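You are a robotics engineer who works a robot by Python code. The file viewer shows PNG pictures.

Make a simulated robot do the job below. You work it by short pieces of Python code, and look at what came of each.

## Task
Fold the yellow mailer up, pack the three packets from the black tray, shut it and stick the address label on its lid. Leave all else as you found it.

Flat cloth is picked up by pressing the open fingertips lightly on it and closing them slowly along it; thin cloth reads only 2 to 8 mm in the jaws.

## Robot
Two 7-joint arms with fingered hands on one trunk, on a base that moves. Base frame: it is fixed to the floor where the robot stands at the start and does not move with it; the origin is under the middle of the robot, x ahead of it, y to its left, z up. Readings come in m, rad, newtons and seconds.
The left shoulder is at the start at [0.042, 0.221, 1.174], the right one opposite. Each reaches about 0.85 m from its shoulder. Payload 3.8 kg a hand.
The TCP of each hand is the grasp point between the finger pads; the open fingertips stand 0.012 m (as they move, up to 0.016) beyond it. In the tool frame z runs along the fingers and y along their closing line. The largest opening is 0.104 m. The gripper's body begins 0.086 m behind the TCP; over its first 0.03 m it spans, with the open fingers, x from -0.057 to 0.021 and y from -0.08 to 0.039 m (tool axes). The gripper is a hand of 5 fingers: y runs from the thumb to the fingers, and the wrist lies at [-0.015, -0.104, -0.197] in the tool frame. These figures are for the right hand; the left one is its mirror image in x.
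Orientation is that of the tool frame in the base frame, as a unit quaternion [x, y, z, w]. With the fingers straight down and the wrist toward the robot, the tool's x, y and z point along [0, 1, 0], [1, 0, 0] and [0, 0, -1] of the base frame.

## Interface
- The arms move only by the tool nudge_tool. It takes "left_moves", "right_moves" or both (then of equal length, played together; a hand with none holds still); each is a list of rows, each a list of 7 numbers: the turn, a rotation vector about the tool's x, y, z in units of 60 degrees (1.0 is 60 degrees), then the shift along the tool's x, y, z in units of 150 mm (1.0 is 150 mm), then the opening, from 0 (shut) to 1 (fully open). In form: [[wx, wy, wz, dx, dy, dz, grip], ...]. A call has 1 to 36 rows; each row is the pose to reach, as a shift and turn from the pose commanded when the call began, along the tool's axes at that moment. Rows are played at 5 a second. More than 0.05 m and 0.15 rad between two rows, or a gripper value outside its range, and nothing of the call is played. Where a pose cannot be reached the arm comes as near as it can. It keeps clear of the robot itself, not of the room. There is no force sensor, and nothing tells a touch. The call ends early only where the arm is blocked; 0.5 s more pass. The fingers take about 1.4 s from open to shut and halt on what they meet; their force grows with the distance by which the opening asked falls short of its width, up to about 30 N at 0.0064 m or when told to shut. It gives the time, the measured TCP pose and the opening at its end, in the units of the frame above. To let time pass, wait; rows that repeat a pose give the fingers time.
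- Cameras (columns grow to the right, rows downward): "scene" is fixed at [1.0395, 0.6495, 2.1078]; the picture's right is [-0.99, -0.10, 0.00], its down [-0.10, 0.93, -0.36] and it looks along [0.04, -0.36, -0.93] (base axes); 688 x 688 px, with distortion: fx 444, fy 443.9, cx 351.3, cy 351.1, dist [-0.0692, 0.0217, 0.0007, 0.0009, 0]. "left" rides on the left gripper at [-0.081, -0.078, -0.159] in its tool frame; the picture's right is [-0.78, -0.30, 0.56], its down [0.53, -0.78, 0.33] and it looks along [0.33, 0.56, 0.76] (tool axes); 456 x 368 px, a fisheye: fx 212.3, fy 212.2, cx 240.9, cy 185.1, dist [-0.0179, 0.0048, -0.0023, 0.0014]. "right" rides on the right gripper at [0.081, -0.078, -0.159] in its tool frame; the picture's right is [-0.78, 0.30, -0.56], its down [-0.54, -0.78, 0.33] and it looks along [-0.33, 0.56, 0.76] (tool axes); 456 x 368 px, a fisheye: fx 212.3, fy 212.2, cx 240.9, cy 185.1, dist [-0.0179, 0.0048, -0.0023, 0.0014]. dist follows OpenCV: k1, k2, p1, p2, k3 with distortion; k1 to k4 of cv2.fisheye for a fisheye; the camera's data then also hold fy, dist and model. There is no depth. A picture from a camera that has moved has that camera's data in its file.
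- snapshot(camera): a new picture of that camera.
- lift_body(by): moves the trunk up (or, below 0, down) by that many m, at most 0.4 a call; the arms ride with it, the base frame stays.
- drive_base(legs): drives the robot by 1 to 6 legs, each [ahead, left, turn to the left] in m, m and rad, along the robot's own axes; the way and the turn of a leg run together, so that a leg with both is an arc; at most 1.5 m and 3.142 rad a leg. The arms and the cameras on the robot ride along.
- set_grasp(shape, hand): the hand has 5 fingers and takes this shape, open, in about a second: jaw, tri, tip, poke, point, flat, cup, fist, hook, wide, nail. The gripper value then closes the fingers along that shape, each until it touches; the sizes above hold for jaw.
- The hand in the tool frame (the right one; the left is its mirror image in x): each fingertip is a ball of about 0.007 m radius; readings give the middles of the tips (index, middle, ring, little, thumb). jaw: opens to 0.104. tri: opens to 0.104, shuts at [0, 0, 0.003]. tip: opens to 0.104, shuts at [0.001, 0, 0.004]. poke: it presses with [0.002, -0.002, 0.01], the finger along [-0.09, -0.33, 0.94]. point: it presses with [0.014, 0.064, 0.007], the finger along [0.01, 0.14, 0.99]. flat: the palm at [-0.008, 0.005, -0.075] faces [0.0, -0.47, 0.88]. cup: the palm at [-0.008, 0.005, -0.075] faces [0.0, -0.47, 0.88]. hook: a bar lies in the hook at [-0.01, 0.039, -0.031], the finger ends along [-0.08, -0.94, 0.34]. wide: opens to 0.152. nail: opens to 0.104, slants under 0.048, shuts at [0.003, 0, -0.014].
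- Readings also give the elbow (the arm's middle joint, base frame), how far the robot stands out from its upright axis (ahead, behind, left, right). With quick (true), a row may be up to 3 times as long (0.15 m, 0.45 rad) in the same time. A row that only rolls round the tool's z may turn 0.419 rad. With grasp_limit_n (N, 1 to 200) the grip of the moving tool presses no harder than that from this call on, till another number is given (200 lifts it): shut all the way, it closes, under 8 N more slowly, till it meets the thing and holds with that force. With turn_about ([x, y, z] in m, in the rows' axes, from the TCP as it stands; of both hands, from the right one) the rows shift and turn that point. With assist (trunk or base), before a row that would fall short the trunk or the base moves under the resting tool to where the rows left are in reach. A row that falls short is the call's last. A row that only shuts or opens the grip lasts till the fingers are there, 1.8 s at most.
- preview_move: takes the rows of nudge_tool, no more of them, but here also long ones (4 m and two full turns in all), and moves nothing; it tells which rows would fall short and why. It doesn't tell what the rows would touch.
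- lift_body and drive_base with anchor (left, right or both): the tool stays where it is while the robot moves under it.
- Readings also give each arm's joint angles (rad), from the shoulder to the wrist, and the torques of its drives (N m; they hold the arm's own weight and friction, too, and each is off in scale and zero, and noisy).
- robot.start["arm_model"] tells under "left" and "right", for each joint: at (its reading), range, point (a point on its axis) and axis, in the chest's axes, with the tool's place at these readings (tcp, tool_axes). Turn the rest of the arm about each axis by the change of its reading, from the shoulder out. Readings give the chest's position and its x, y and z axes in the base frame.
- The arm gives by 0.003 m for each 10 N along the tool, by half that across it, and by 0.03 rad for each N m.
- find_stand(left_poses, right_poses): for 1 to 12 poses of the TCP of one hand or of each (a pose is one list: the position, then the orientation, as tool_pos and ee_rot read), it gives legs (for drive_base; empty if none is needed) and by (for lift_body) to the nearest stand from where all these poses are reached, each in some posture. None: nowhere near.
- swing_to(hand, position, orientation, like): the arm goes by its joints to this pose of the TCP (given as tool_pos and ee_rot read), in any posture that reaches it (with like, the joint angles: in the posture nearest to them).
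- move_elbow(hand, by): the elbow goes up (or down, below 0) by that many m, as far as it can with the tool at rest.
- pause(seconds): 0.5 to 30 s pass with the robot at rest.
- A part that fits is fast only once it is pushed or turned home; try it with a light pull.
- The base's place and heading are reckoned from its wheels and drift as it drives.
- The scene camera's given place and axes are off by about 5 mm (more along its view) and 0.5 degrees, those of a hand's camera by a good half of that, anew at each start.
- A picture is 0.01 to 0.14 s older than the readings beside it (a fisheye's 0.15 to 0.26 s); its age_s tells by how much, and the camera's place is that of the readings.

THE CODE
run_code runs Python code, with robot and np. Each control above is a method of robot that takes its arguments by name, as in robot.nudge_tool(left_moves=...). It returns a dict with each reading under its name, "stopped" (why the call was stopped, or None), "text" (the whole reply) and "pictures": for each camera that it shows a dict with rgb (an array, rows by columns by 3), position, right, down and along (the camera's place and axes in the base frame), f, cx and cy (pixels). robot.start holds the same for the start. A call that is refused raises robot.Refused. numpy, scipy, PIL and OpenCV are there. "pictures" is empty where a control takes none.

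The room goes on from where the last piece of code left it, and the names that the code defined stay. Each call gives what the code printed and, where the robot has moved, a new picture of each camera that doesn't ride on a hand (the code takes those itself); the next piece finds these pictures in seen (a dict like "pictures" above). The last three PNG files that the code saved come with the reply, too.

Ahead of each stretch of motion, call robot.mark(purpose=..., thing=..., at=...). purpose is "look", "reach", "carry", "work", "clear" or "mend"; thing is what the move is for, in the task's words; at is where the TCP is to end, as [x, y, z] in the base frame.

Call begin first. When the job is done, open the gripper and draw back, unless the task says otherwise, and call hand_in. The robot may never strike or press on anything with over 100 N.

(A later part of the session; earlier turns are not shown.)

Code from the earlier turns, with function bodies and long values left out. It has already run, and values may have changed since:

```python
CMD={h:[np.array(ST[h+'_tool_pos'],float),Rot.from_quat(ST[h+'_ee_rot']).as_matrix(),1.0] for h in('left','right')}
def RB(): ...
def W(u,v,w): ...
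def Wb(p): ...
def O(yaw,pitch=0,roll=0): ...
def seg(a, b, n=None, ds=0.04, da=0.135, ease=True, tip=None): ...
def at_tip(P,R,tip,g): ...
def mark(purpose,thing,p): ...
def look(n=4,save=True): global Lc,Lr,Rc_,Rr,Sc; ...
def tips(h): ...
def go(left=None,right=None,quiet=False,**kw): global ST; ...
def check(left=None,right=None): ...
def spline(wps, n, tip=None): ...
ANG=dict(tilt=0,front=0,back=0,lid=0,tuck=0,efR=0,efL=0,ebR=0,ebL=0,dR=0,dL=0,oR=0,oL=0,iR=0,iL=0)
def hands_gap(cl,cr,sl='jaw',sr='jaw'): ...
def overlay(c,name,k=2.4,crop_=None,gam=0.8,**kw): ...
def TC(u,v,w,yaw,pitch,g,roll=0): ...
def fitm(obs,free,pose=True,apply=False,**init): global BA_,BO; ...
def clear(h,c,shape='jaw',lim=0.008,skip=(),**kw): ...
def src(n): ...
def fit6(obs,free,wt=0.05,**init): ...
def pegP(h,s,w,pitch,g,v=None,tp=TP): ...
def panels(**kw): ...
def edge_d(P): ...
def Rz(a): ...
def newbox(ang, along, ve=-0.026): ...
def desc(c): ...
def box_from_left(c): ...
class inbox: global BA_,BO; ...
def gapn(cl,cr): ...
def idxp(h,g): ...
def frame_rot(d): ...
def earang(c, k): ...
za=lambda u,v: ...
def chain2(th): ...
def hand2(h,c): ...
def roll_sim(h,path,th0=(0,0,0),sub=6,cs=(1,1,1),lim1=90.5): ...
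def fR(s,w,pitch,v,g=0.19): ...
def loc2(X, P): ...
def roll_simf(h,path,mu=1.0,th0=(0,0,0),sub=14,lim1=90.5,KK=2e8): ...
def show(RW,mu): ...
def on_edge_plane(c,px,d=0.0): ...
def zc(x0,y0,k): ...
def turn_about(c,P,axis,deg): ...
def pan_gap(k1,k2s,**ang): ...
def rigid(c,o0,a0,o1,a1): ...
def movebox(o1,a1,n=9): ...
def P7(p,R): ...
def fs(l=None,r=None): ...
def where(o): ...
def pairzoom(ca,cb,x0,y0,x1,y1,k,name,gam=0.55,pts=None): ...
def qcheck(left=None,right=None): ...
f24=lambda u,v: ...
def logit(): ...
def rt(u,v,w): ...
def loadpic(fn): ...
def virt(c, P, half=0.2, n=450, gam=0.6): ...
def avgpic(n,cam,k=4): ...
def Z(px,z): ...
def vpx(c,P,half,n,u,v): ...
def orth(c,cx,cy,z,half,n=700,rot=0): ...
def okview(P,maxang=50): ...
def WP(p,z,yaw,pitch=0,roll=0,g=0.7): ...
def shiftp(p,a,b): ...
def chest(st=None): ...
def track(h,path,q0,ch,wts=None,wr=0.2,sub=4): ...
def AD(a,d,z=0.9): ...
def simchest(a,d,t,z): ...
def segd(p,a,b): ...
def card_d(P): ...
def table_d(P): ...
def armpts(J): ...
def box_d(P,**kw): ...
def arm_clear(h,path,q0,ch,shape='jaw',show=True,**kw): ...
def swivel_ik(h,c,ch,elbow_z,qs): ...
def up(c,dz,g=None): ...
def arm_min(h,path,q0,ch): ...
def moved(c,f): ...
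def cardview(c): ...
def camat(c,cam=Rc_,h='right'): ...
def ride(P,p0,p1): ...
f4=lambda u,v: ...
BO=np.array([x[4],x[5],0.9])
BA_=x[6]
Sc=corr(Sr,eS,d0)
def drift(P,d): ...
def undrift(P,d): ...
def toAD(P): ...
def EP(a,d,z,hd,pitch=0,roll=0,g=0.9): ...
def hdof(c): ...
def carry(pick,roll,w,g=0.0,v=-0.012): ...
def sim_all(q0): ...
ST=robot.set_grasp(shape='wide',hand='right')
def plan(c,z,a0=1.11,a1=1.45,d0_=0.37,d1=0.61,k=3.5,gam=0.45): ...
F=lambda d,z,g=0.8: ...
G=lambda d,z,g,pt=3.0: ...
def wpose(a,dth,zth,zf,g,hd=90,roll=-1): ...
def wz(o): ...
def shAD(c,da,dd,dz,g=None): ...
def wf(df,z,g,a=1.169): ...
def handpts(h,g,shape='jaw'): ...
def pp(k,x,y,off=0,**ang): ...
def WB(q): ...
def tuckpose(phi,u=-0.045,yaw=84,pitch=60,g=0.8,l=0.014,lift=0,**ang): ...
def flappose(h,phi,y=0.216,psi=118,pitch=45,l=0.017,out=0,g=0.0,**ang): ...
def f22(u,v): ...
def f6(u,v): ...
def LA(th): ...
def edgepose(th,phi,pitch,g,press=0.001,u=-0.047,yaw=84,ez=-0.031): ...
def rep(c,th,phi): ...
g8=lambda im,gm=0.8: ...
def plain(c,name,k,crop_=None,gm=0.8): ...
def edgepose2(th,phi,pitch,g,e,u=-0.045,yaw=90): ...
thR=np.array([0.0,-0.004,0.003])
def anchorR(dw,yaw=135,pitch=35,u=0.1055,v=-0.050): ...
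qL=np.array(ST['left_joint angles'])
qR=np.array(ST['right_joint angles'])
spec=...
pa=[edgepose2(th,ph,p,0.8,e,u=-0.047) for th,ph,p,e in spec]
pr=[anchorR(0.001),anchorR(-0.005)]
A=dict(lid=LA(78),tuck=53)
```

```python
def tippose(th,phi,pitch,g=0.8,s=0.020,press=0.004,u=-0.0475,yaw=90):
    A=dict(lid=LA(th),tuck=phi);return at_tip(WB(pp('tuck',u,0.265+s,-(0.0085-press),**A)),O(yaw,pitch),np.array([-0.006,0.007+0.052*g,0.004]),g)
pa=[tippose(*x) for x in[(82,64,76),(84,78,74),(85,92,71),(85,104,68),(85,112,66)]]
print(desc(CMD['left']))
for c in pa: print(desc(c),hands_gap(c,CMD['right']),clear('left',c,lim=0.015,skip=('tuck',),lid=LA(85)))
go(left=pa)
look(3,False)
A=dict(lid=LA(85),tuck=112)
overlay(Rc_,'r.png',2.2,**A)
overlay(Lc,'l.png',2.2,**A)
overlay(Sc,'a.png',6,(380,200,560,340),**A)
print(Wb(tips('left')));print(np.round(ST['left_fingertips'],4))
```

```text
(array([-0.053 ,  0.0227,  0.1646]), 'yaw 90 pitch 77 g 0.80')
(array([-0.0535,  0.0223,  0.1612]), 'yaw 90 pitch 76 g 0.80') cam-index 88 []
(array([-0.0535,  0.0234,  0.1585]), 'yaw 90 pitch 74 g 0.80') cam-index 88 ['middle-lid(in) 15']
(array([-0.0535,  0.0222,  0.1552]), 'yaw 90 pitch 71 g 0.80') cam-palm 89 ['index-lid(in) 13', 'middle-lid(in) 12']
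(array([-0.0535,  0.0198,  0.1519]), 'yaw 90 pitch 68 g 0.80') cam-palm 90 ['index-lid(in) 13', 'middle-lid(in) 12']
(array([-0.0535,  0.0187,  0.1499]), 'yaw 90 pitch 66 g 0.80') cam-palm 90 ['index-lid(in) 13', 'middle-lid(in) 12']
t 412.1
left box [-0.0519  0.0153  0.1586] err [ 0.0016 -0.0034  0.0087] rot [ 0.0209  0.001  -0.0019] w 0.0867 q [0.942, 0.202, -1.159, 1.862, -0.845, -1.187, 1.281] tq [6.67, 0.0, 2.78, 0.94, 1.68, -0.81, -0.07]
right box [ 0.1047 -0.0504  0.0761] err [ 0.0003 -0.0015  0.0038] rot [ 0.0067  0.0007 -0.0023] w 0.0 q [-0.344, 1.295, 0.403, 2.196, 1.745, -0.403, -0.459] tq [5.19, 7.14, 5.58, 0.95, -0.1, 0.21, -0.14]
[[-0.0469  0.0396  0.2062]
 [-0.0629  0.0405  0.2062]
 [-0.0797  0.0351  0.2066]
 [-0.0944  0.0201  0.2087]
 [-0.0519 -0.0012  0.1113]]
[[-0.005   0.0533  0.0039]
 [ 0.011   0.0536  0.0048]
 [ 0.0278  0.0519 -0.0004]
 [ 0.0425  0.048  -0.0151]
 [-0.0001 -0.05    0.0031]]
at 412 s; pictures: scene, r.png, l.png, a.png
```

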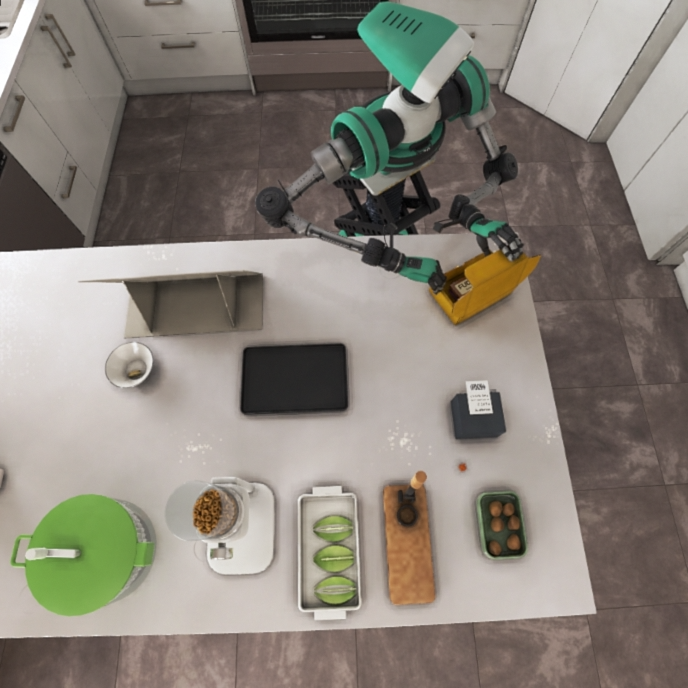

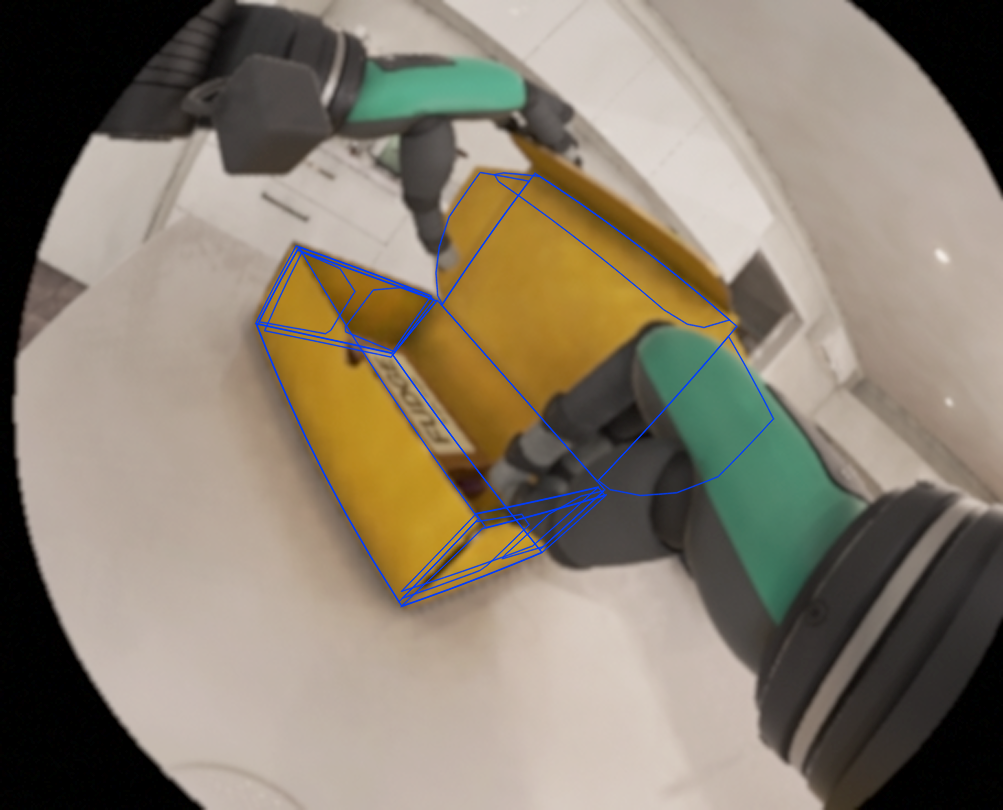

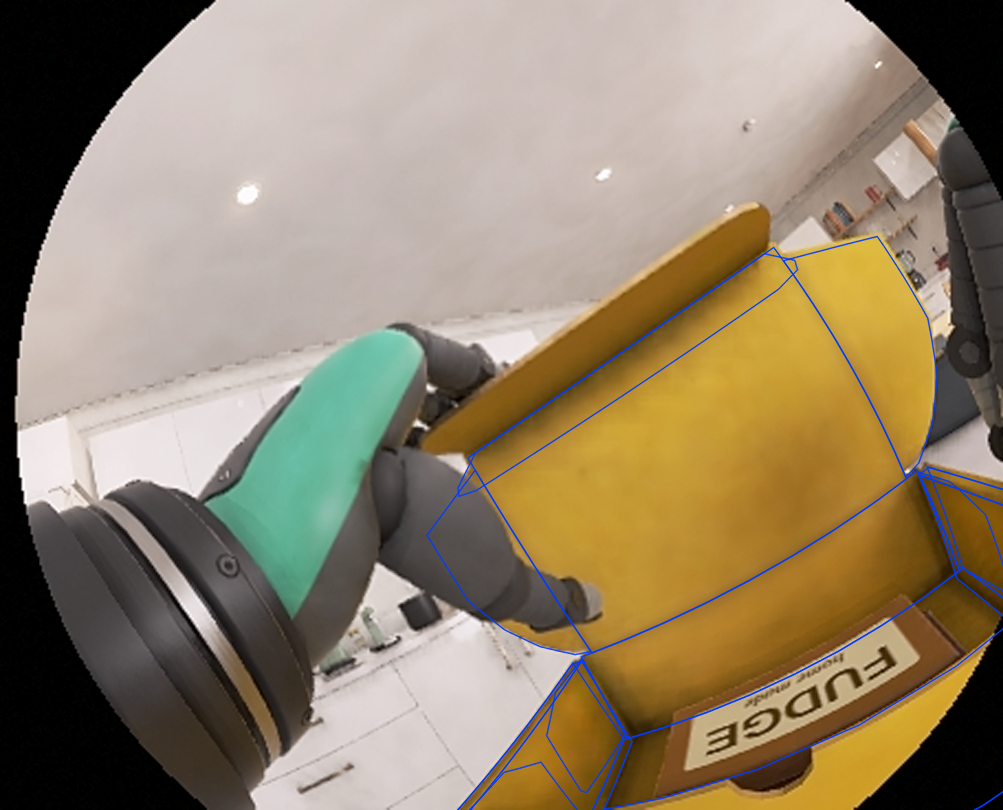

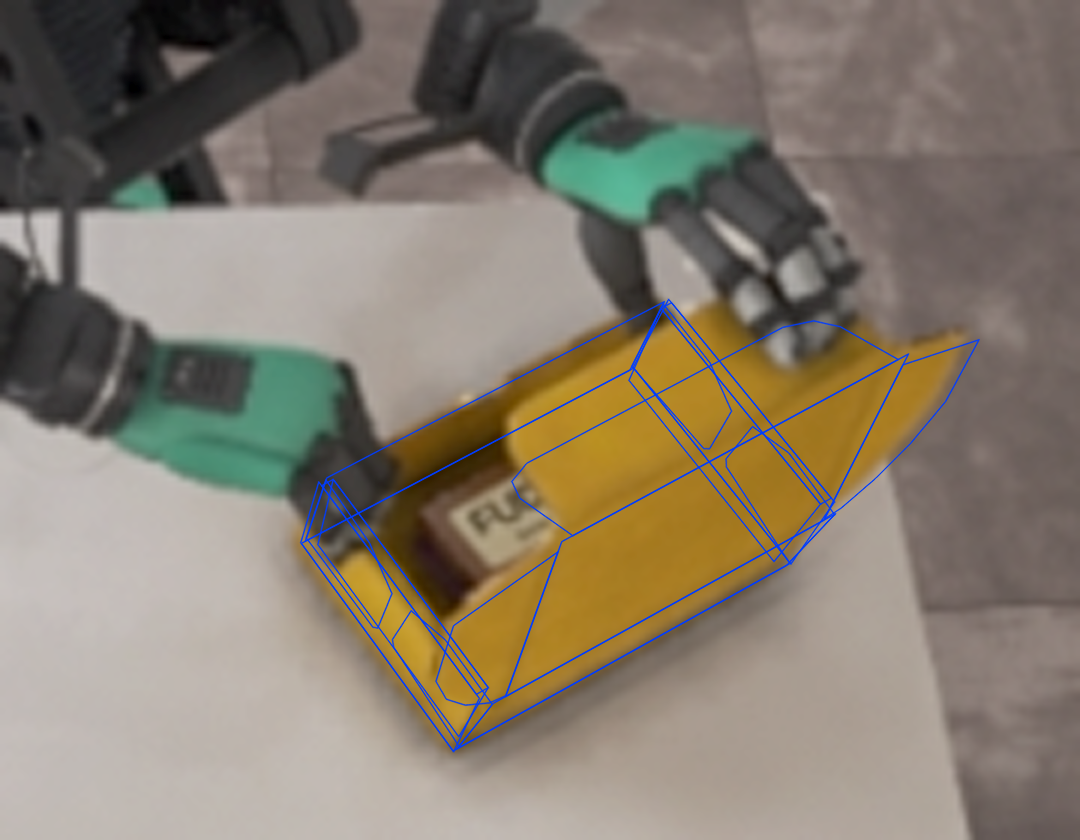

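```python
ANG.update(lid=LA(83),tuck=45)
sbL=flappose('left',0,y=0.209,psi=122,out=0.013)
c0=CMD['left']
w1=[c0,TC(-0.058,0.022,0.185,88,65,0.8),TC(-0.10,0.018,0.198,80,60,0.72),TC(-0.16,0.025,0.18,68,52,0.35),TC(-0.183,0.06,0.152,60,46,0.0),sbL]
pa=spline(w1,None)
for c in pa: print(desc(c),clear('left',c,lim=0.015),hands_gap(c,CMD['right']))
qL=np.array(ST['left_joint angles'])
o=arm_clear('left',pa,qL,chest())
print(check(left=pa))
```

```text
(array([-0.0548,  0.0197,  0.1711]), 'yaw 89 pitch 66 g 0.80') ['index-lid(in) 15', 'middle-lid(in) 14', 'index-tuck(in) -8', 'little-tuck(in) -1', 'middle-tuck(out) -4', 'ring-tuck(out) -7'] cam-palm 93
(array([-0.0724,  0.0213,  0.1934]), 'yaw 84 pitch 63 g 0.78') ['index-tuck(out) 2', 'middle-tuck(out) 15'] cam-palm 126
(array([-0.1059,  0.018 ,  0.1978]), 'yaw 79 pitch 59 g 0.70') ['index-tuck(out) 9'] cam-index 177
(array([-0.1356,  0.0179,  0.191 ]), 'yaw 73 pitch 56 g 0.54') [] cam-index 221
(array([-0.1608,  0.0255,  0.1796]), 'yaw 68 pitch 52 g 0.34') [] cam-index 257
(array([-0.1803,  0.0492,  0.1606]), 'yaw 62 pitch 48 g 0.06') ['index-dL(in) 13'] index-middle 279
(array([-0.176 ,  0.0775,  0.1441]), 'yaw 59 pitch 45 g 0.00') ['index-dL(out) 14'] cam-index 282
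(array([-0.1682,  0.0902,  0.1403]), 'yaw 58 pitch 45 g 0.00') ['index-dL(out) 13'] cam-index 275
{'arm-table': '96 wrist@0', 'arm-card': '577 wrist@0', 'hand-card': '528 cam@0', 'arm-box': '101 wrist@0', 'hand-box': '-8 index@0'} Jmargin 0.41 J4@3 err 0.0000 elbow end [ 0.45 -0.31  1.07] q [ 1.36  0.74 -1.21  1.69  0.66 -0.36  0.66]
True
at 412 s; pictures: scene
```

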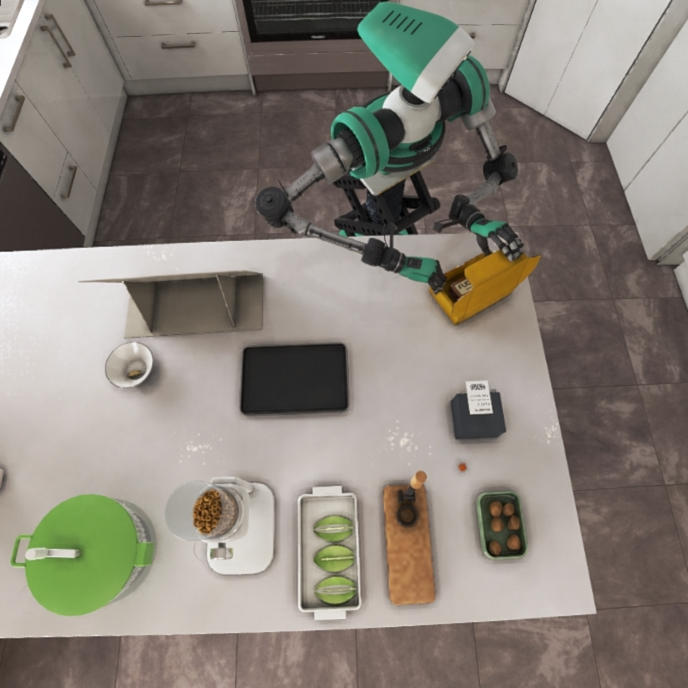

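```python
w1=[c0,TC(-0.056,0.021,0.192,89,65,0.8),TC(-0.095,0.018,0.207,81,60,0.74),TC(-0.16,0.024,0.184,68,52,0.35),TC(-0.184,0.06,0.152,60,46,0.0),sbL]
pa=spline(w1,9)
for c in pa[:4]: print(desc(c),clear('left',c,lim=0.015))
mark('reach','mailer left dust flap',sbL[0])
go(left=pa)
look(3,False)
overlay(Rc_,'r.png',2.2)
overlay(Lc,'l.png',2.2)
overlay(Sc,'a.png',6,(380,200,560,340))
print(Wb(tips('left')))
```

```text
(array([-0.0537,  0.0193,  0.1694]), 'yaw 90 pitch 66 g 0.80') ['index-lid(in) 14', 'middle-lid(in) 13', 'index-tuck(out) -8', 'little-tuck(in) -1', 'middle-tuck(out) -6', 'ring-tuck(in) -9']
(array([-0.0605,  0.0212,  0.1973]), 'yaw 87 pitch 64 g 0.80') ['index-tuck(out) 6']
(array([-0.0898,  0.0182,  0.2067]), 'yaw 82 pitch 61 g 0.75') ['index-tuck(out) 15']
(array([-0.117 ,  0.0171,  0.2036]), 'yaw 77 pitch 57 g 0.65') []
t 415.1
left box [-0.1674  0.0919  0.1398] err [ 0.0008  0.0017 -0.0005] rot [-0.0001 -0.0024 -0.0043] w 0.0019 q [1.325, 0.719, -1.162, 1.688, 0.679, -0.372, 0.609] tq [14.62, 1.42, 8.32, 2.41, -0.32, 0.98, 0.04]
right box [ 0.1037 -0.0489  0.0751] err [-0.0007  0.      0.0028] rot [ 0.0047  0.0011 -0.0033] w 0.0 q [-0.354, 1.302, 0.405, 2.194, 1.752, -0.396, -0.464] tq [4.97, 7.09, 5.71, 0.53, -0.22, 0.35, -0.2]
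[[-0.1556  0.0992  0.1459]
 [-0.1735  0.1037  0.1403]
 [-0.1891  0.1094  0.1421]
 [-0.2049  0.1111  0.1522]
 [-0.1697  0.0882  0.1312]]
at 415 s; pictures: scene, r.png, l.png, a.png
```

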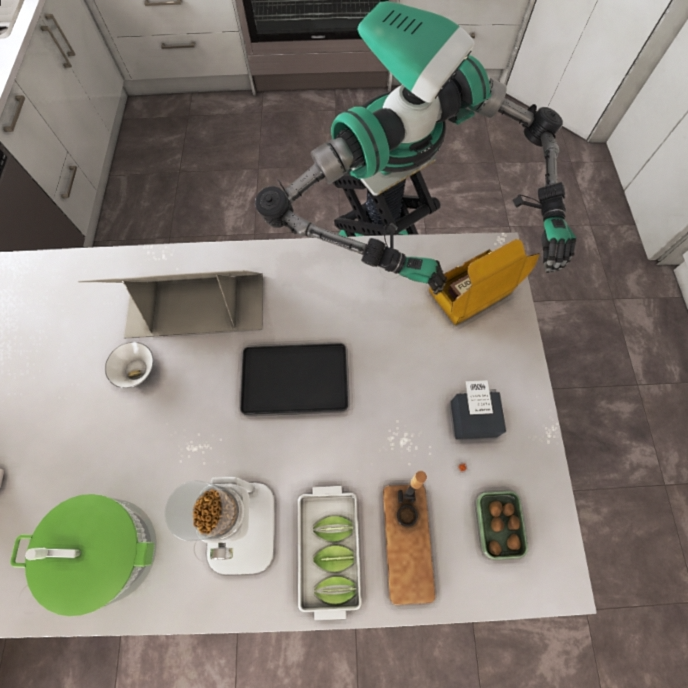

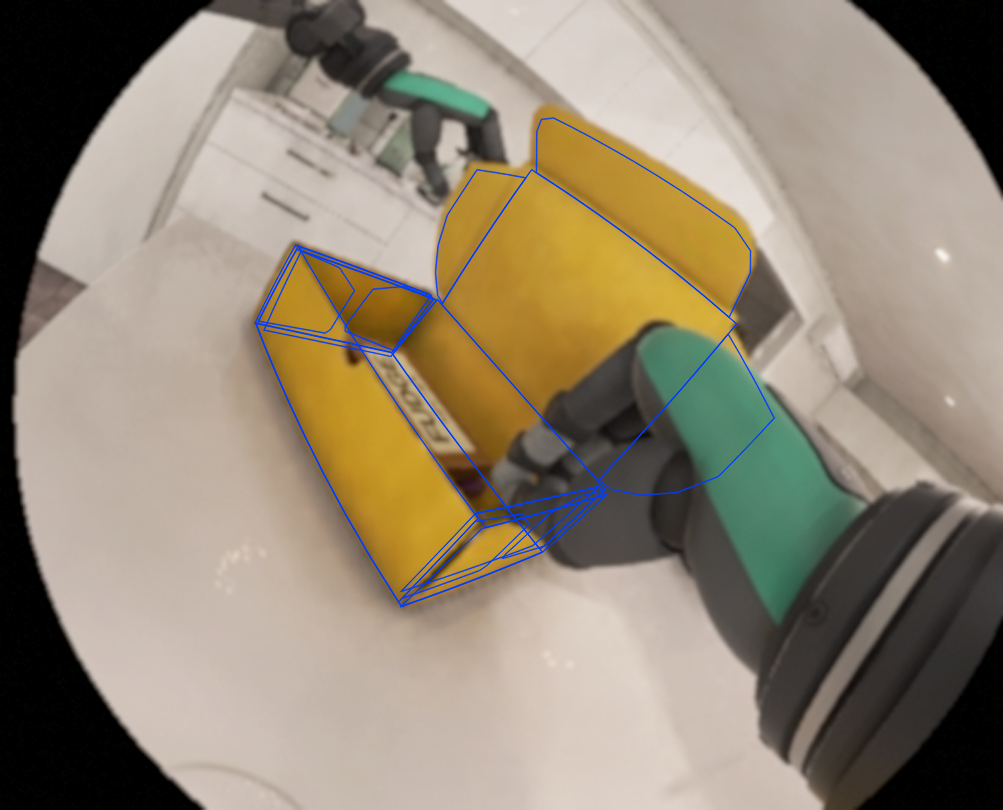

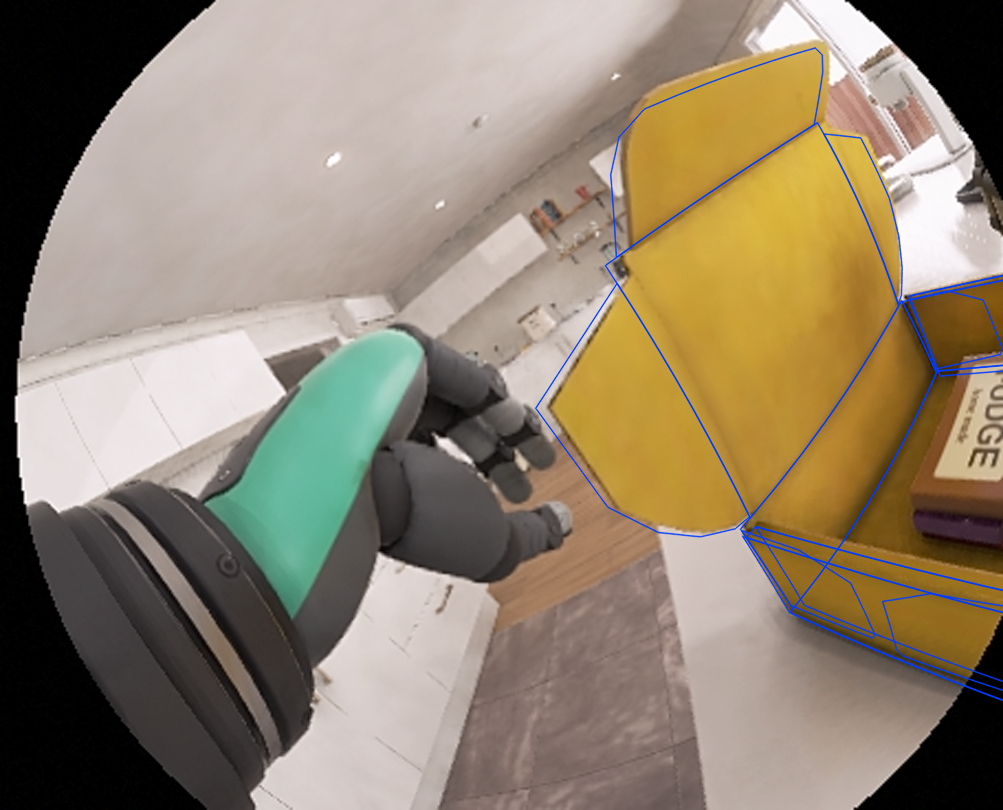

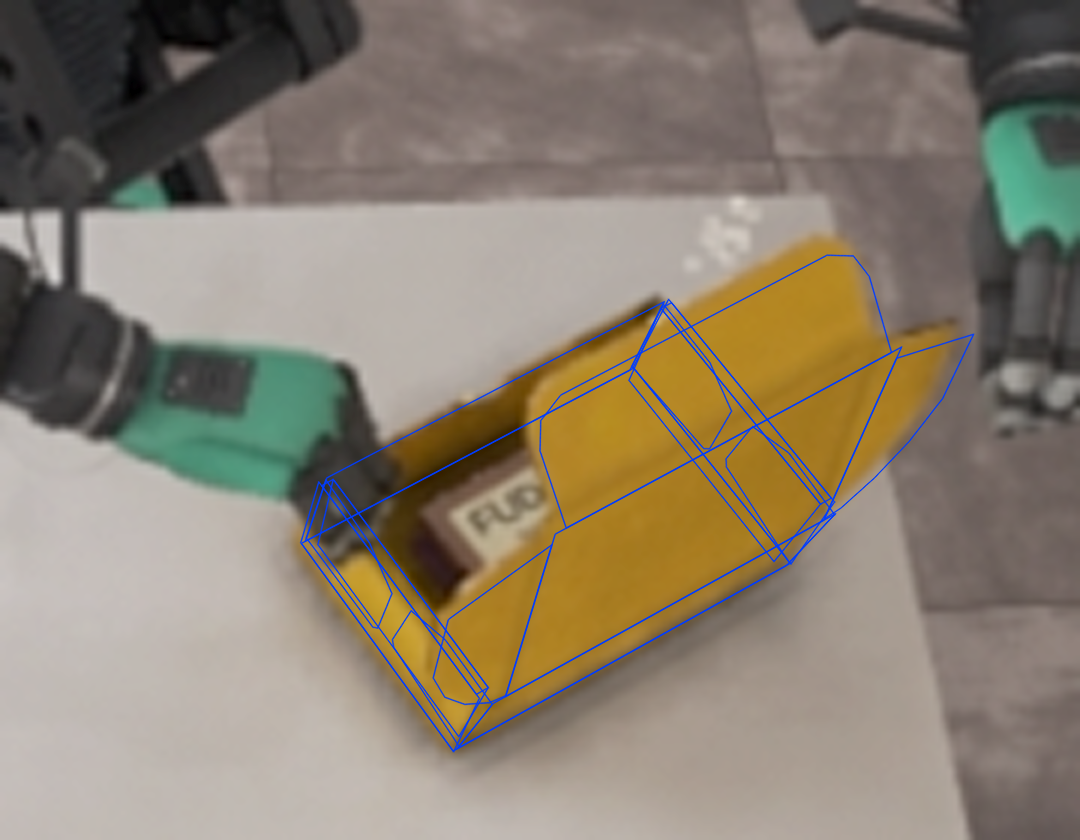

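```python
obs=[(Lc,'dL',(-0.151,0.24),f22(549,407)),(Lc,'lid',(-0.098,0.131),f22(748,514)),(Lc,'lid',(0.098,0.131),f22(900,298)),(Lc,'lid',(-0.098,0.265),f22(622,260)),(Lc,'tuck',(0.087,0.314),f22(828,43)),(Lc,'base',(-0.108,0.068),f22(795,610)),
(Rc_,'dL',(-0.151,0.24),f22(470,165)),(Rc_,'base',(0.108,-0.069),f22(402,605)),(Rc_,'base',(-0.108,-0.069),f22(255,322)),(Rc_,'front',(-0.1055,-0.133),f22(295,243)),
(Sc,'dL',(-0.151,0.24),f6(957,322)),(Sc,'tuck',(0.087,0.314),f6(526,405)),(Sc,'base',(0.108,0.068),f6(455,750)),(Sc,'front',(-0.1055,-0.133),f6(660,295))]
r=fitm(obs,['lid','tuck','back'],apply=True);ANG.update(r);print(180-ANG['back']-ANG['lid'])
def fpose(h,th,phi,press=0.0,fd=23,psi=122,**k):
    s=1 if h=='right' else -1
    c=flappose(h,phi,y=0.209,psi=psi,lid=LA(th),**k);d=np.array([-s*np.cos(np.radians(fd)),-np.sin(np.radians(fd)),0])
    return [c[0]+RB()@d*press,c[1],c[2]]
spec=[(80,0,-0.003),(78,5,0.002),(75,14,0.005),(73,25,0.007),(74,37,0.006),(77,48,0.004)]
pa=[fpose('left',*x) for x in spec]
for c in pa: print(desc(c))
print(np.round(ST['left_fingertips'],4))
```

```text
du,dv mm, turn [ 1.1 -1.2 -0.2] {'lid': np.float64(18.1), 'tuck': np.float64(33.1), 'back': np.float64(83.7)} res [0.8 1.7 2.9 0.9 0.6 1.4 0.7 1.8 0.6 1.8 0.2 0.6 1.  1. ]
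78.20138424553113
(array([-0.1599,  0.0814,  0.1397]), 'yaw 58 pitch 45 g 0.00')
(array([-0.1552,  0.0722,  0.1382]), 'yaw 58 pitch 45 g 0.00')
(array([-0.1512,  0.0592,  0.1349]), 'yaw 58 pitch 45 g 0.00')
(array([-0.1461,  0.0467,  0.131 ]), 'yaw 58 pitch 45 g 0.00')
(array([-0.1415,  0.0391,  0.1291]), 'yaw 58 pitch 45 g 0.00')
(array([-0.1365,  0.036 ,  0.13  ]), 'yaw 58 pitch 45 g 0.00')
[[-0.0061  0.0131  0.0045]
 [ 0.0114  0.0051  0.0044]
 [ 0.0277  0.0039  0.0006]
 [ 0.042   0.0062 -0.0115]
 [ 0.     -0.0092  0.003 ]]
at 415 s; pictures: none, as the robot has not moved
```

```python
spec=[(78.5,0,-0.004),(77,4,0.002),(75,13,0.006),(74,24,0.008),(75,36,0.007),(78,48,0.005)]
pa=[fpose('left',*x) for x in spec]
mark('work','mailer left dust flap',fpose('left',82,95,0.004)[0])
go(left=pa)
look(3,False)
A=dict(lid=LA(78),dL=48)
overlay(Rc_,'r.png',2.2,**A)
overlay(Lc,'l.png',2.2,**A)
overlay(Sc,'a.png',6,(380,200,560,340),**A)
print(Wb(tips('left')));print(np.round(ST['left_fingertips'],4))
```

```text
t 416.8
left box [-0.1377  0.0383  0.131 ] err [-0.0021  0.0015  0.0001] rot [0.0041 0.0006 0.003 ] w 0.0 q [1.176, 0.735, -1.065, 1.92, 0.429, -0.527, 0.78] tq [12.65, -0.75, 7.56, 4.68, -0.02, 1.29, 0.11]
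right box [ 0.1046 -0.0464  0.0762] err [0.0011 0.001  0.0039] rot [ 0.0087 -0.001  -0.0031] w 0.0 q [-0.354, 1.299, 0.415, 2.196, 1.749, -0.401, -0.459] tq [3.75, 7.18, 4.4, 1.55, -0.04, -0.17, -0.09]
[[-0.1286  0.041   0.1325]
 [-0.144   0.0477  0.1291]
 [-0.1607  0.0539  0.1314]
 [-0.1774  0.0544  0.1406]
 [-0.1378  0.0401  0.1306]]
[[-0.0063  0.0061  0.004 ]
 [ 0.0103  0.0019  0.0047]
 [ 0.0277  0.001   0.0006]
 [ 0.0422  0.0016 -0.0118]
 [ 0.001   0.0008  0.0014]]
at 417 s; pictures: scene, r.png, l.png, a.png
```

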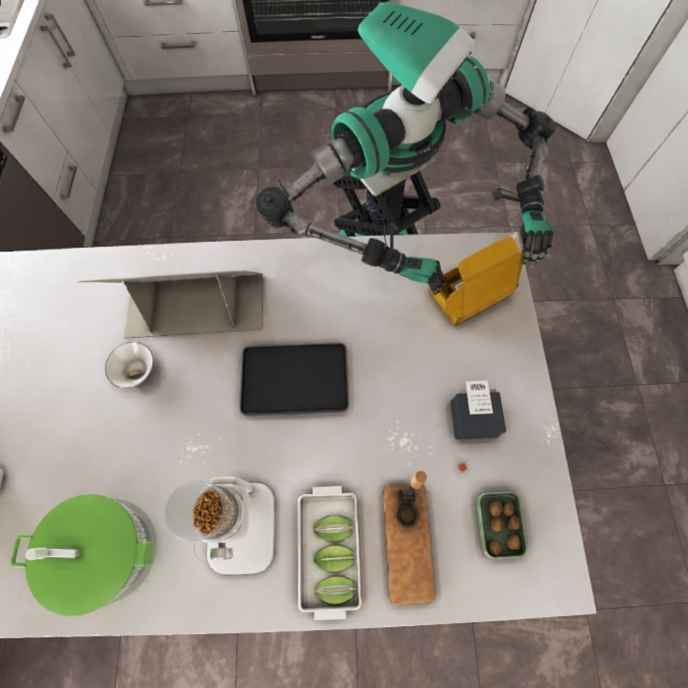

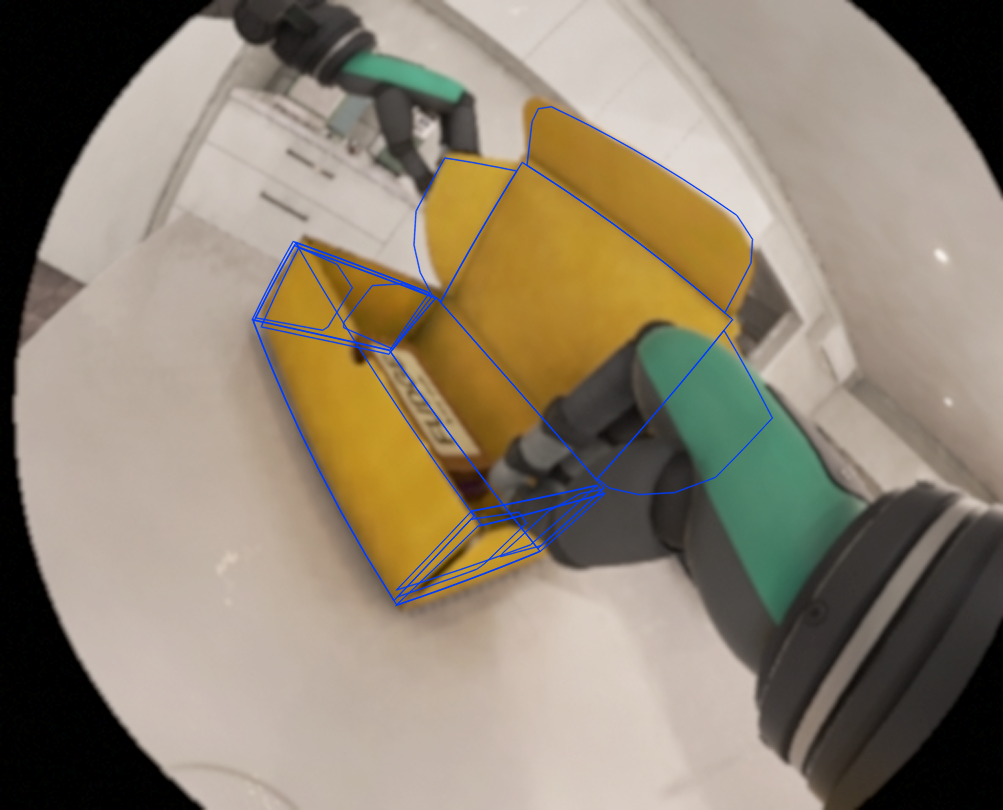

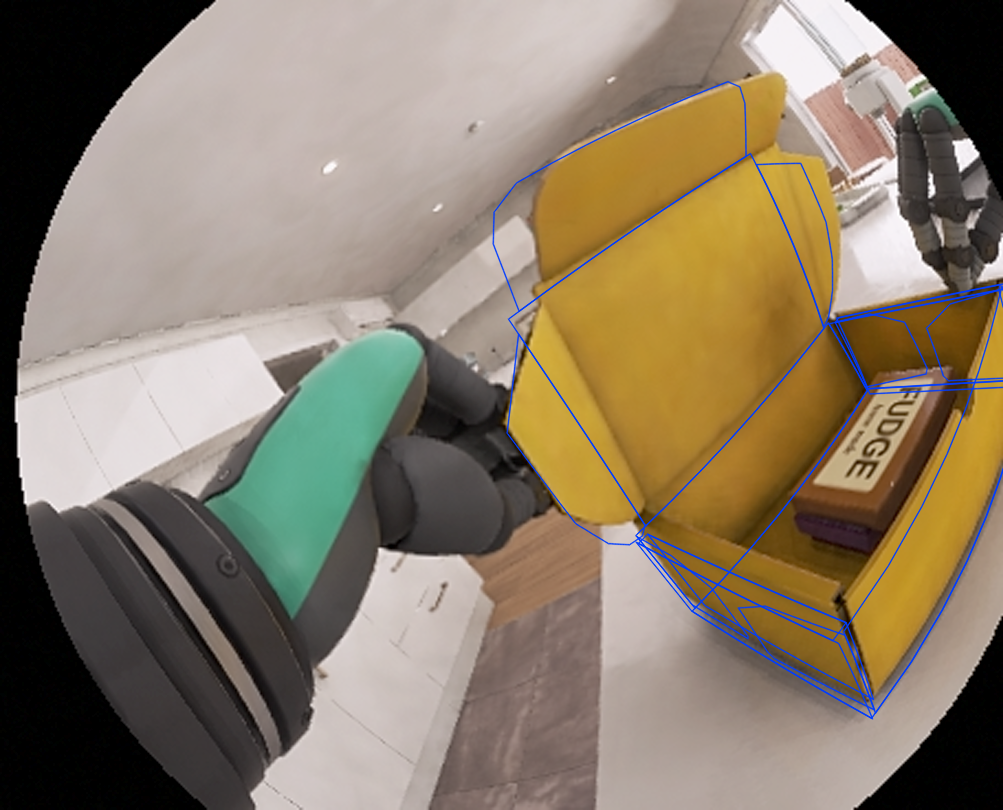

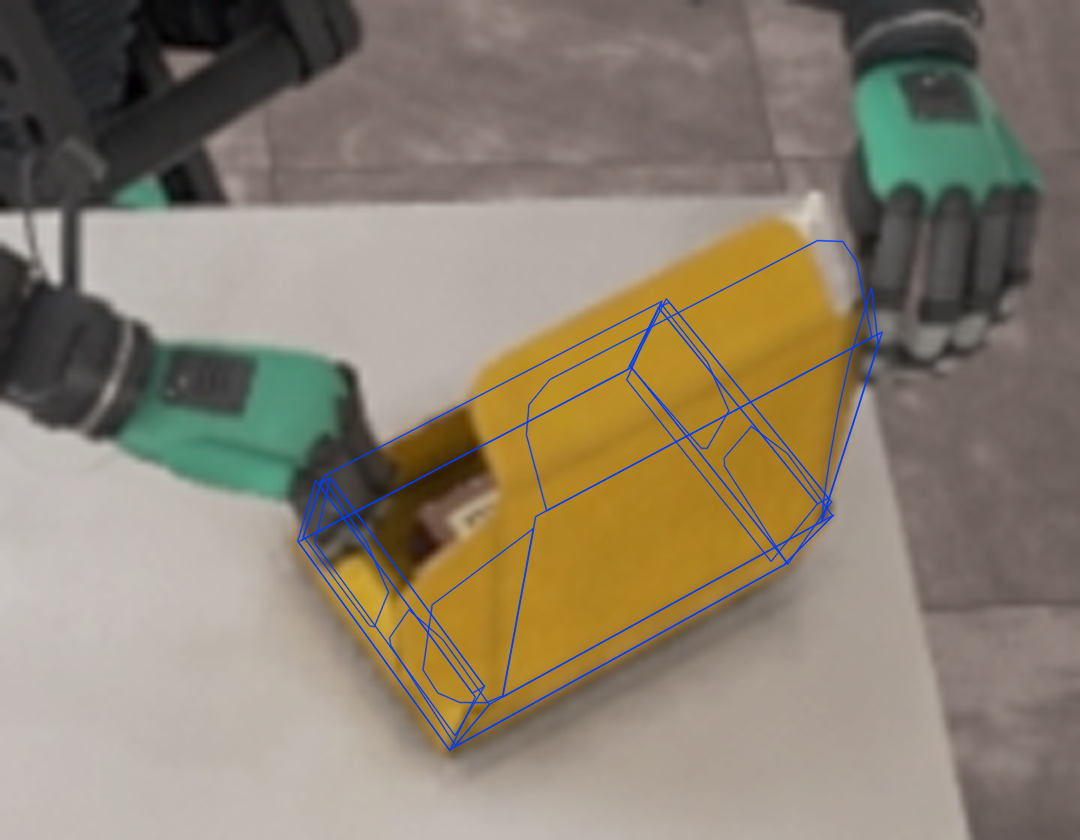

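```python
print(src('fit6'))
obs=[(Lc,'dL',(-0.151,0.24),f22(508,428)),(Lc,'lid',(-0.098,0.131),f22(645,505)),(Lc,'lid',(0.098,0.131),f22(830,322)),(Lc,'lid',(-0.098,0.265),f22(533,292)),(Lc,'tuck',(0.087,0.314),f22(783,76)),(Lc,'base',(-0.108,-0.069),f22(872,695)),(Lc,'front',(-0.1055,-0.133),f22(843,598)),(Lc,'dR',(0.151,0.24),f22(822,158)),
(Rc_,'dL',(-0.151,0.24),f22(447,155)),(Rc_,'base',(0.108,-0.069),f22(402,607)),(Rc_,'front',(-0.1055,-0.133),f22(304,237)),(Rc_,'lid',(0.098,0.265),f22(740,330)),
(Sc,'tuck',(0.087,0.314),f6(472,382)),(Sc,'tuck',(-0.087,0.314),f6(793,220)),(Sc,'base',(0.108,0.068),f6(453,752))]
print(fit6(obs,['lid','dL','tuck'],lid=25,dL=28))
```

```text
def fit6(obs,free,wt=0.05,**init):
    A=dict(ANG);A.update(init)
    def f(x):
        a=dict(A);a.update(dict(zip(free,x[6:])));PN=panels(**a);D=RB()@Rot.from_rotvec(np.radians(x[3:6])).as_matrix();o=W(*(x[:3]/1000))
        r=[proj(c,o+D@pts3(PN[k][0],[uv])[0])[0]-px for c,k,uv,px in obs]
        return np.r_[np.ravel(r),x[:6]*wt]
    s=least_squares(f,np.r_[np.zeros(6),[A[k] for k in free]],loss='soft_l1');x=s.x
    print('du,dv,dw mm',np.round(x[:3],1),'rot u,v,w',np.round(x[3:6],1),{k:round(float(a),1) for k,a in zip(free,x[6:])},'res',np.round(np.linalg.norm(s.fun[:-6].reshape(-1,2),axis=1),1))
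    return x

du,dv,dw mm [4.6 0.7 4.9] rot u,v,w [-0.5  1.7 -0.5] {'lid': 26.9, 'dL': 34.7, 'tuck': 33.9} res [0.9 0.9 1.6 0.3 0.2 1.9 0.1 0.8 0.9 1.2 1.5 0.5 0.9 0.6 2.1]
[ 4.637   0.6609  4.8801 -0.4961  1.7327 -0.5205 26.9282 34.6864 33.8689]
at 417 s; pictures: none, as the robot has not moved
```

```python
def facepose(h,th,phi,s_=0.033,y=0.212,press=0.004,psi=122,pitch=45,down=0,g=0):
    s=1 if h=='right' else -1;k='dR' if s>0 else 'dL'
    P=pp(k,s*(0.098+s_),y,-(0.0085-press),**{'lid':LA(th),k:phi});P[2]-=down
    return at_tip(WB(P),O(psi if s>0 else 180-psi,pitch),np.array([0.006*s,0.005,0.004]),g)
print(desc(CMD['left']))
for x in[(72,50),(75,62),(78,75),(80,88),(80,97)]: print(desc(facepose('left',*x,s_=0.030,y=0.208)))
print(pp('dL',-0.151,0.225,lid=26.9,dL=34.7)+[0.006,0,0.008])
```

```text
(array([-0.1356,  0.0368,  0.1309]), 'yaw 58 pitch 45 g 0.00')
(array([-0.1298,  0.0303,  0.1299]), 'yaw 58 pitch 45 g 0.00')
(array([-0.1252,  0.0296,  0.1309]), 'yaw 58 pitch 45 g 0.00')
(array([-0.1193,  0.0297,  0.1323]), 'yaw 58 pitch 45 g 0.00')
(array([-0.1128,  0.03  ,  0.1334]), 'yaw 58 pitch 45 g 0.00')
(array([-0.1081,  0.0294,  0.1333]), 'yaw 58 pitch 45 g 0.00')
[-0.136   0.0142  0.149 ]
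at 417 s; pictures: none, as the robot has not moved
```

```python
e=facepose('left',80,98,s_=0.027,y=0.208,press=0.004,down=0.007)
pa=seg(CMD['left'],e,5,ease=False);print(desc(e))
go(left=pa)
look(3,False)
A=dict(lid=LA(80),dL=98)
overlay(Rc_,'r.png',2.2,**A)
overlay(Lc,'l.png',2.2,**A)
overlay(Sc,'a.png',6,(380,200,560,340),**A)
print(Wb(tips('left')));print(np.round(ST['left_fingertips'],4))
```

```text
(array([-0.108 ,  0.0323,  0.1268]), 'yaw 58 pitch 45 g 0.00')
t 419.1
left box [-0.1072  0.0335  0.1257] err [ 0.0007  0.0013 -0.0011] rot [ 0.0003 -0.0004 -0.0004] w 0.0 q [1.145, 0.653, -1.056, 1.923, 0.351, -0.588, 0.803] tq [13.36, 0.56, 7.37, 3.72, -0.28, 0.93, 0.03]
right box [ 0.1035 -0.0465  0.0725] err [0.     0.0009 0.0002] rot [ 0.0012 -0.0023 -0.0001] w 0.0 q [-0.354, 1.302, 0.407, 2.194, 1.751, -0.398, -0.463] tq [6.93, 7.11, 7.25, 1.9, 0.24, 1.02, -0.04]
[[-0.0966  0.0367  0.129 ]
 [-0.1145  0.0438  0.1249]
 [-0.1301  0.0511  0.1282]
 [-0.145   0.0515  0.1374]
 [-0.1067  0.0348  0.1262]]
[[-0.0073  0.0082  0.0036]
 [ 0.0116  0.0029  0.004 ]
 [ 0.0287  0.0037  0.0002]
 [ 0.0416  0.0049 -0.0117]
 [ 0.0002  0.0013  0.0006]]
at 419 s; pictures: scene, r.png, l.png, a.png
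```

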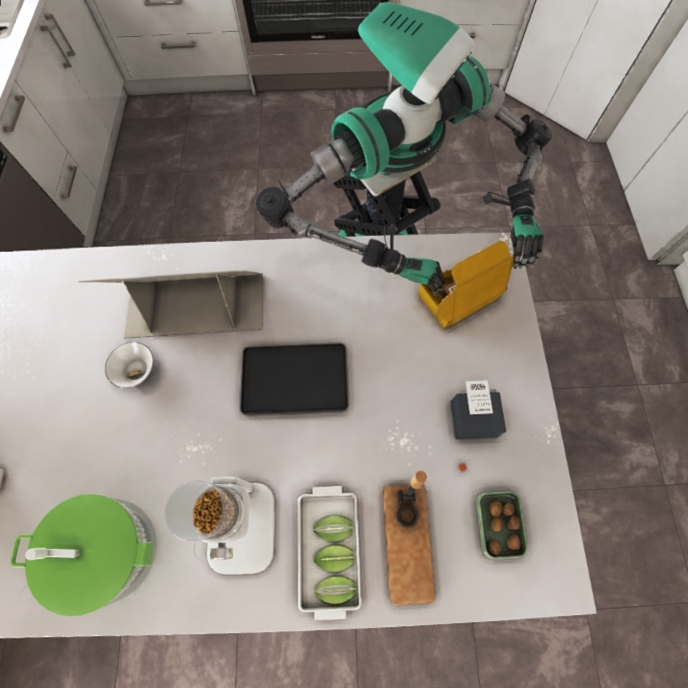

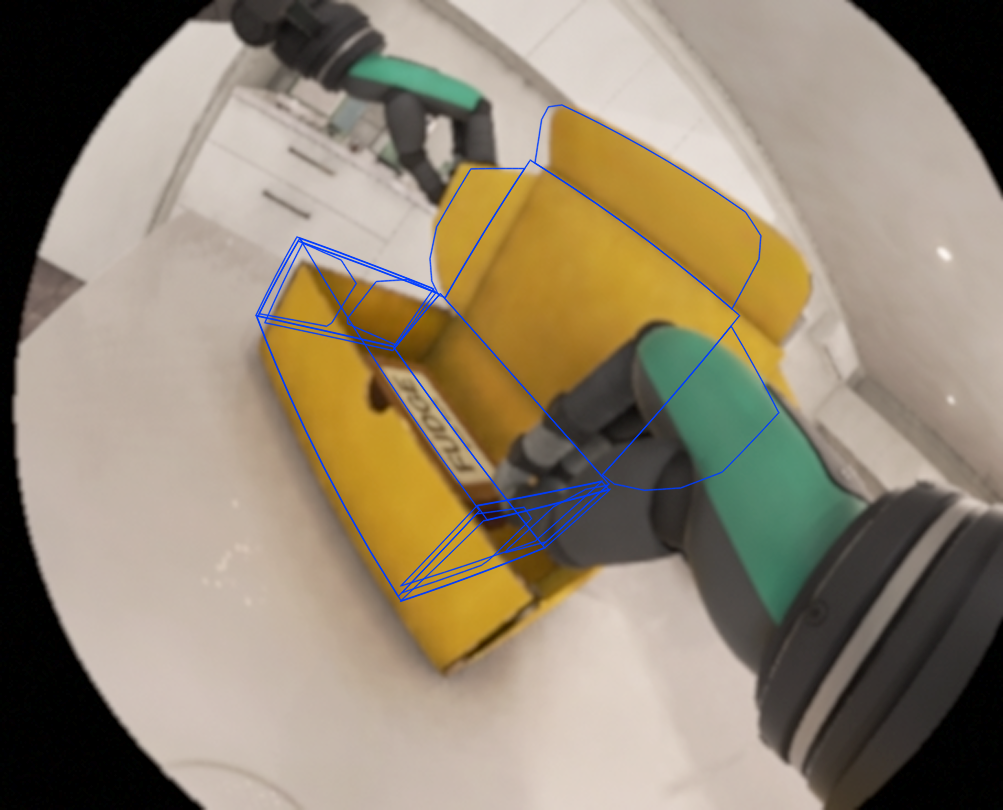

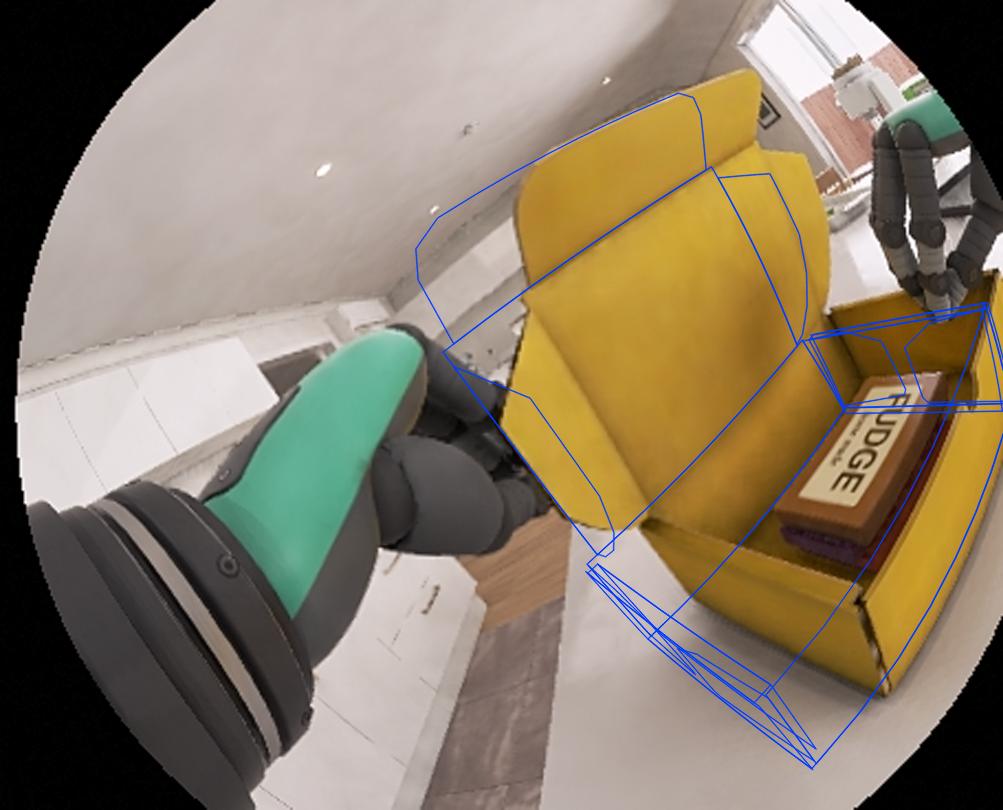

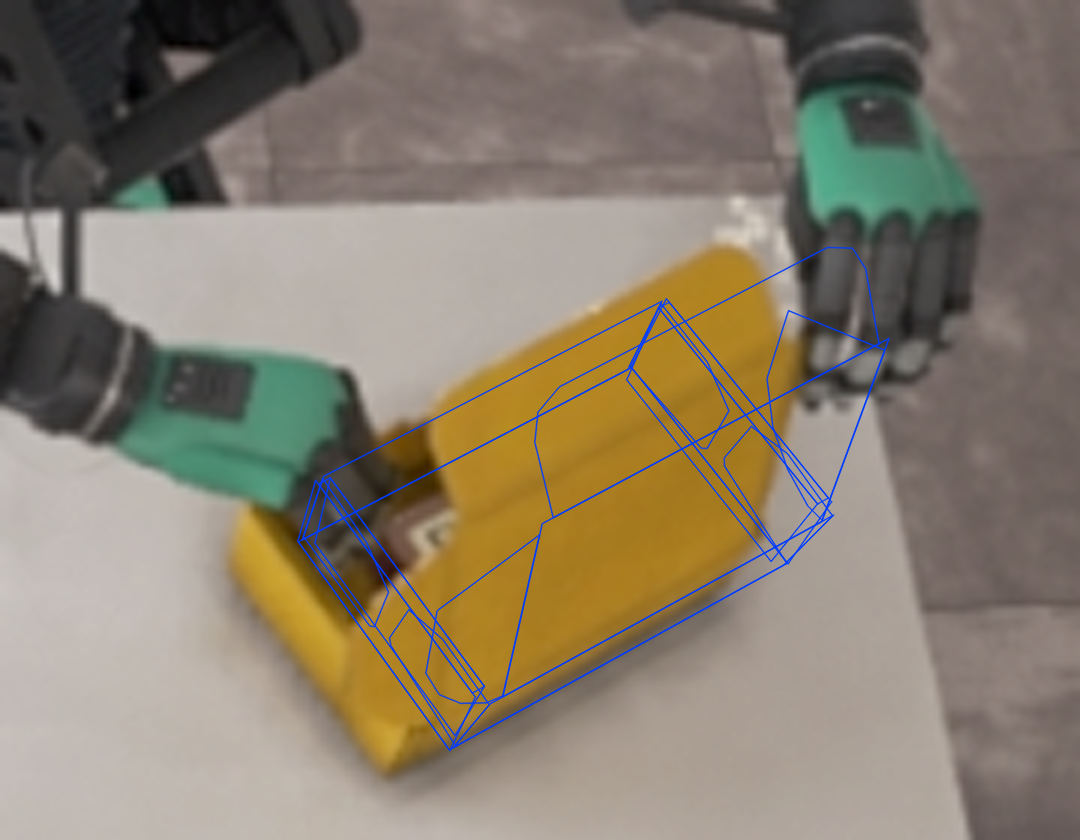

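```python
obs=[(Lc,'dL',(-0.151,0.24),f22(501,420)),(Lc,'lid',(-0.098,0.131),f22(648,516)),(Lc,'lid',(0.098,0.131),f22(828,314)),(Lc,'lid',(-0.098,0.265),f22(522,298)),(Lc,'tuck',(0.087,0.314),f22(756,74)),(Lc,'base',(-0.108,-0.069),f22(888,695)),(Lc,'front',(-0.1055,-0.133),f22(862,602)),(Lc,'dR',(0.151,0.24),f22(806,155)),
(Rc_,'dL',(-0.151,0.24),f22(459,163)),(Rc_,'base',(0.108,-0.069),f22(446,673)),(Rc_,'front',(-0.1055,-0.133),f22(303,262)),(Rc_,'lid',(0.098,0.265),f22(783,350)),
(Sc,'tuck',(0.087,0.314),f6(432,412)),(Sc,'tuck',(-0.087,0.314),f6(742,249)),(Sc,'base',(0.108,0.068),f6(388,775)),(Sc,'base',(0.108,-0.069),f6(230,568))]
x=fit6(obs,['lid','dL','tuck'],lid=22,dL=25)
r=fitm(obs,['lid','dL','tuck'],apply=True,lid=22,dL=25);ANG.update(r);print(180-ANG['back']-ANG['lid'],toAD(BO),BA_)
overlay(Lc,'l.png',2.2)
print(desc(CMD['left']),desc(CMD['right']));print(Wb(tips('left')),pp('dL',-0.151,0.225))
sbR=fpose('right',180-ANG['back']-ANG['lid'],0,-0.012,fd=30)
pr=spline([CMD['right'],TC(0.10,-0.047,0.092,134,36,0),TC(0.165,-0.015,0.115,130,40,0),TC(0.185,0.045,0.13,124,44,0),sbR],None)
for c in pr: print(desc(c),clear('right',c,lim=0.015))
qR=np.array(ST['right_joint angles']);o=arm_clear('right',pr,qR,chest())
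```

```text
du,dv,dw mm [36.8 -5.6  1.1] rot u,v,w [ 0.1 -0.1  1.1] {'lid': 22.4, 'dL': 37.0, 'tuck': 35.4} res [2.7 1.8 3.2 1.3 0.7 1.1 0.6 1.6 0.6 0.7 1.6 1.8 0.8 0.8 0.2 0.6]
du,dv mm, turn [36.8 -5.5  1.1] {'lid': np.float64(22.4), 'dL': np.float64(36.0), 'tuck': np.float64(34.0)} res [3.4 1.5 3.2 0.3 0.4 1.4 0.8 0.7 1.1 1.2 1.7 3.  1.3 0.9 0.2 0.5]
73.85938273982954 [0.7681 0.2361 0.9   ] 35.81608935627568
(array([-0.144 ,  0.0405,  0.1268]), 'yaw 57 pitch 45 g 0.00') (array([ 0.0659, -0.0431,  0.0723]), 'yaw 134 pitch 35 g 0.00')
[[-0.1326  0.0448  0.129 ]
 [-0.1503  0.0522  0.1249]
 [-0.1658  0.0597  0.1282]
 [-0.1807  0.0605  0.1374]
 [-0.1427  0.043   0.1262]] [-0.1414  0.0195  0.1452]
(array([ 0.083 , -0.0469,  0.0828]), 'yaw 134 pitch 35 g 0.00') ['ring-oR(in) 14', 'middle-sR(out) 14', 'ring-sR(out) 13', 'middle-iR(out) 14', 'ring-iR(out) 13']
(array([ 0.1163, -0.0436,  0.0987]), 'yaw 133 pitch 37 g 0.00') []
(array([ 0.1491, -0.0293,  0.109 ]), 'yaw 131 pitch 39 g 0.00') []
(array([ 0.1724, -0.0025,  0.1188]), 'yaw 129 pitch 41 g 0.00') []
(array([0.1839, 0.032 , 0.1267]), 'yaw 125 pitch 43 g 0.00') []
(array([0.1765, 0.0663, 0.1352]), 'yaw 123 pitch 45 g 0.00') ['index-dR(out) 13']
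(array([0.1676, 0.0781, 0.1379]), 'yaw 122 pitch 45 g 0.00') ['index-dR(out) 15']
{'arm-table': '57 elbow@2', 'arm-card': '111 elbow@6', 'hand-card': '211 cuff@3', 'arm-box': '140 wrist@6', 'hand-box': '13 ring@0'} Jmargin 0.32 J4@0 err 0.0000 elbow end [1.29 0.05 1.07] q [ 0.3   1.31 -0.07  1.77  2.07 -0.37 -0.74]
at 419 s; pictures: l.png
```

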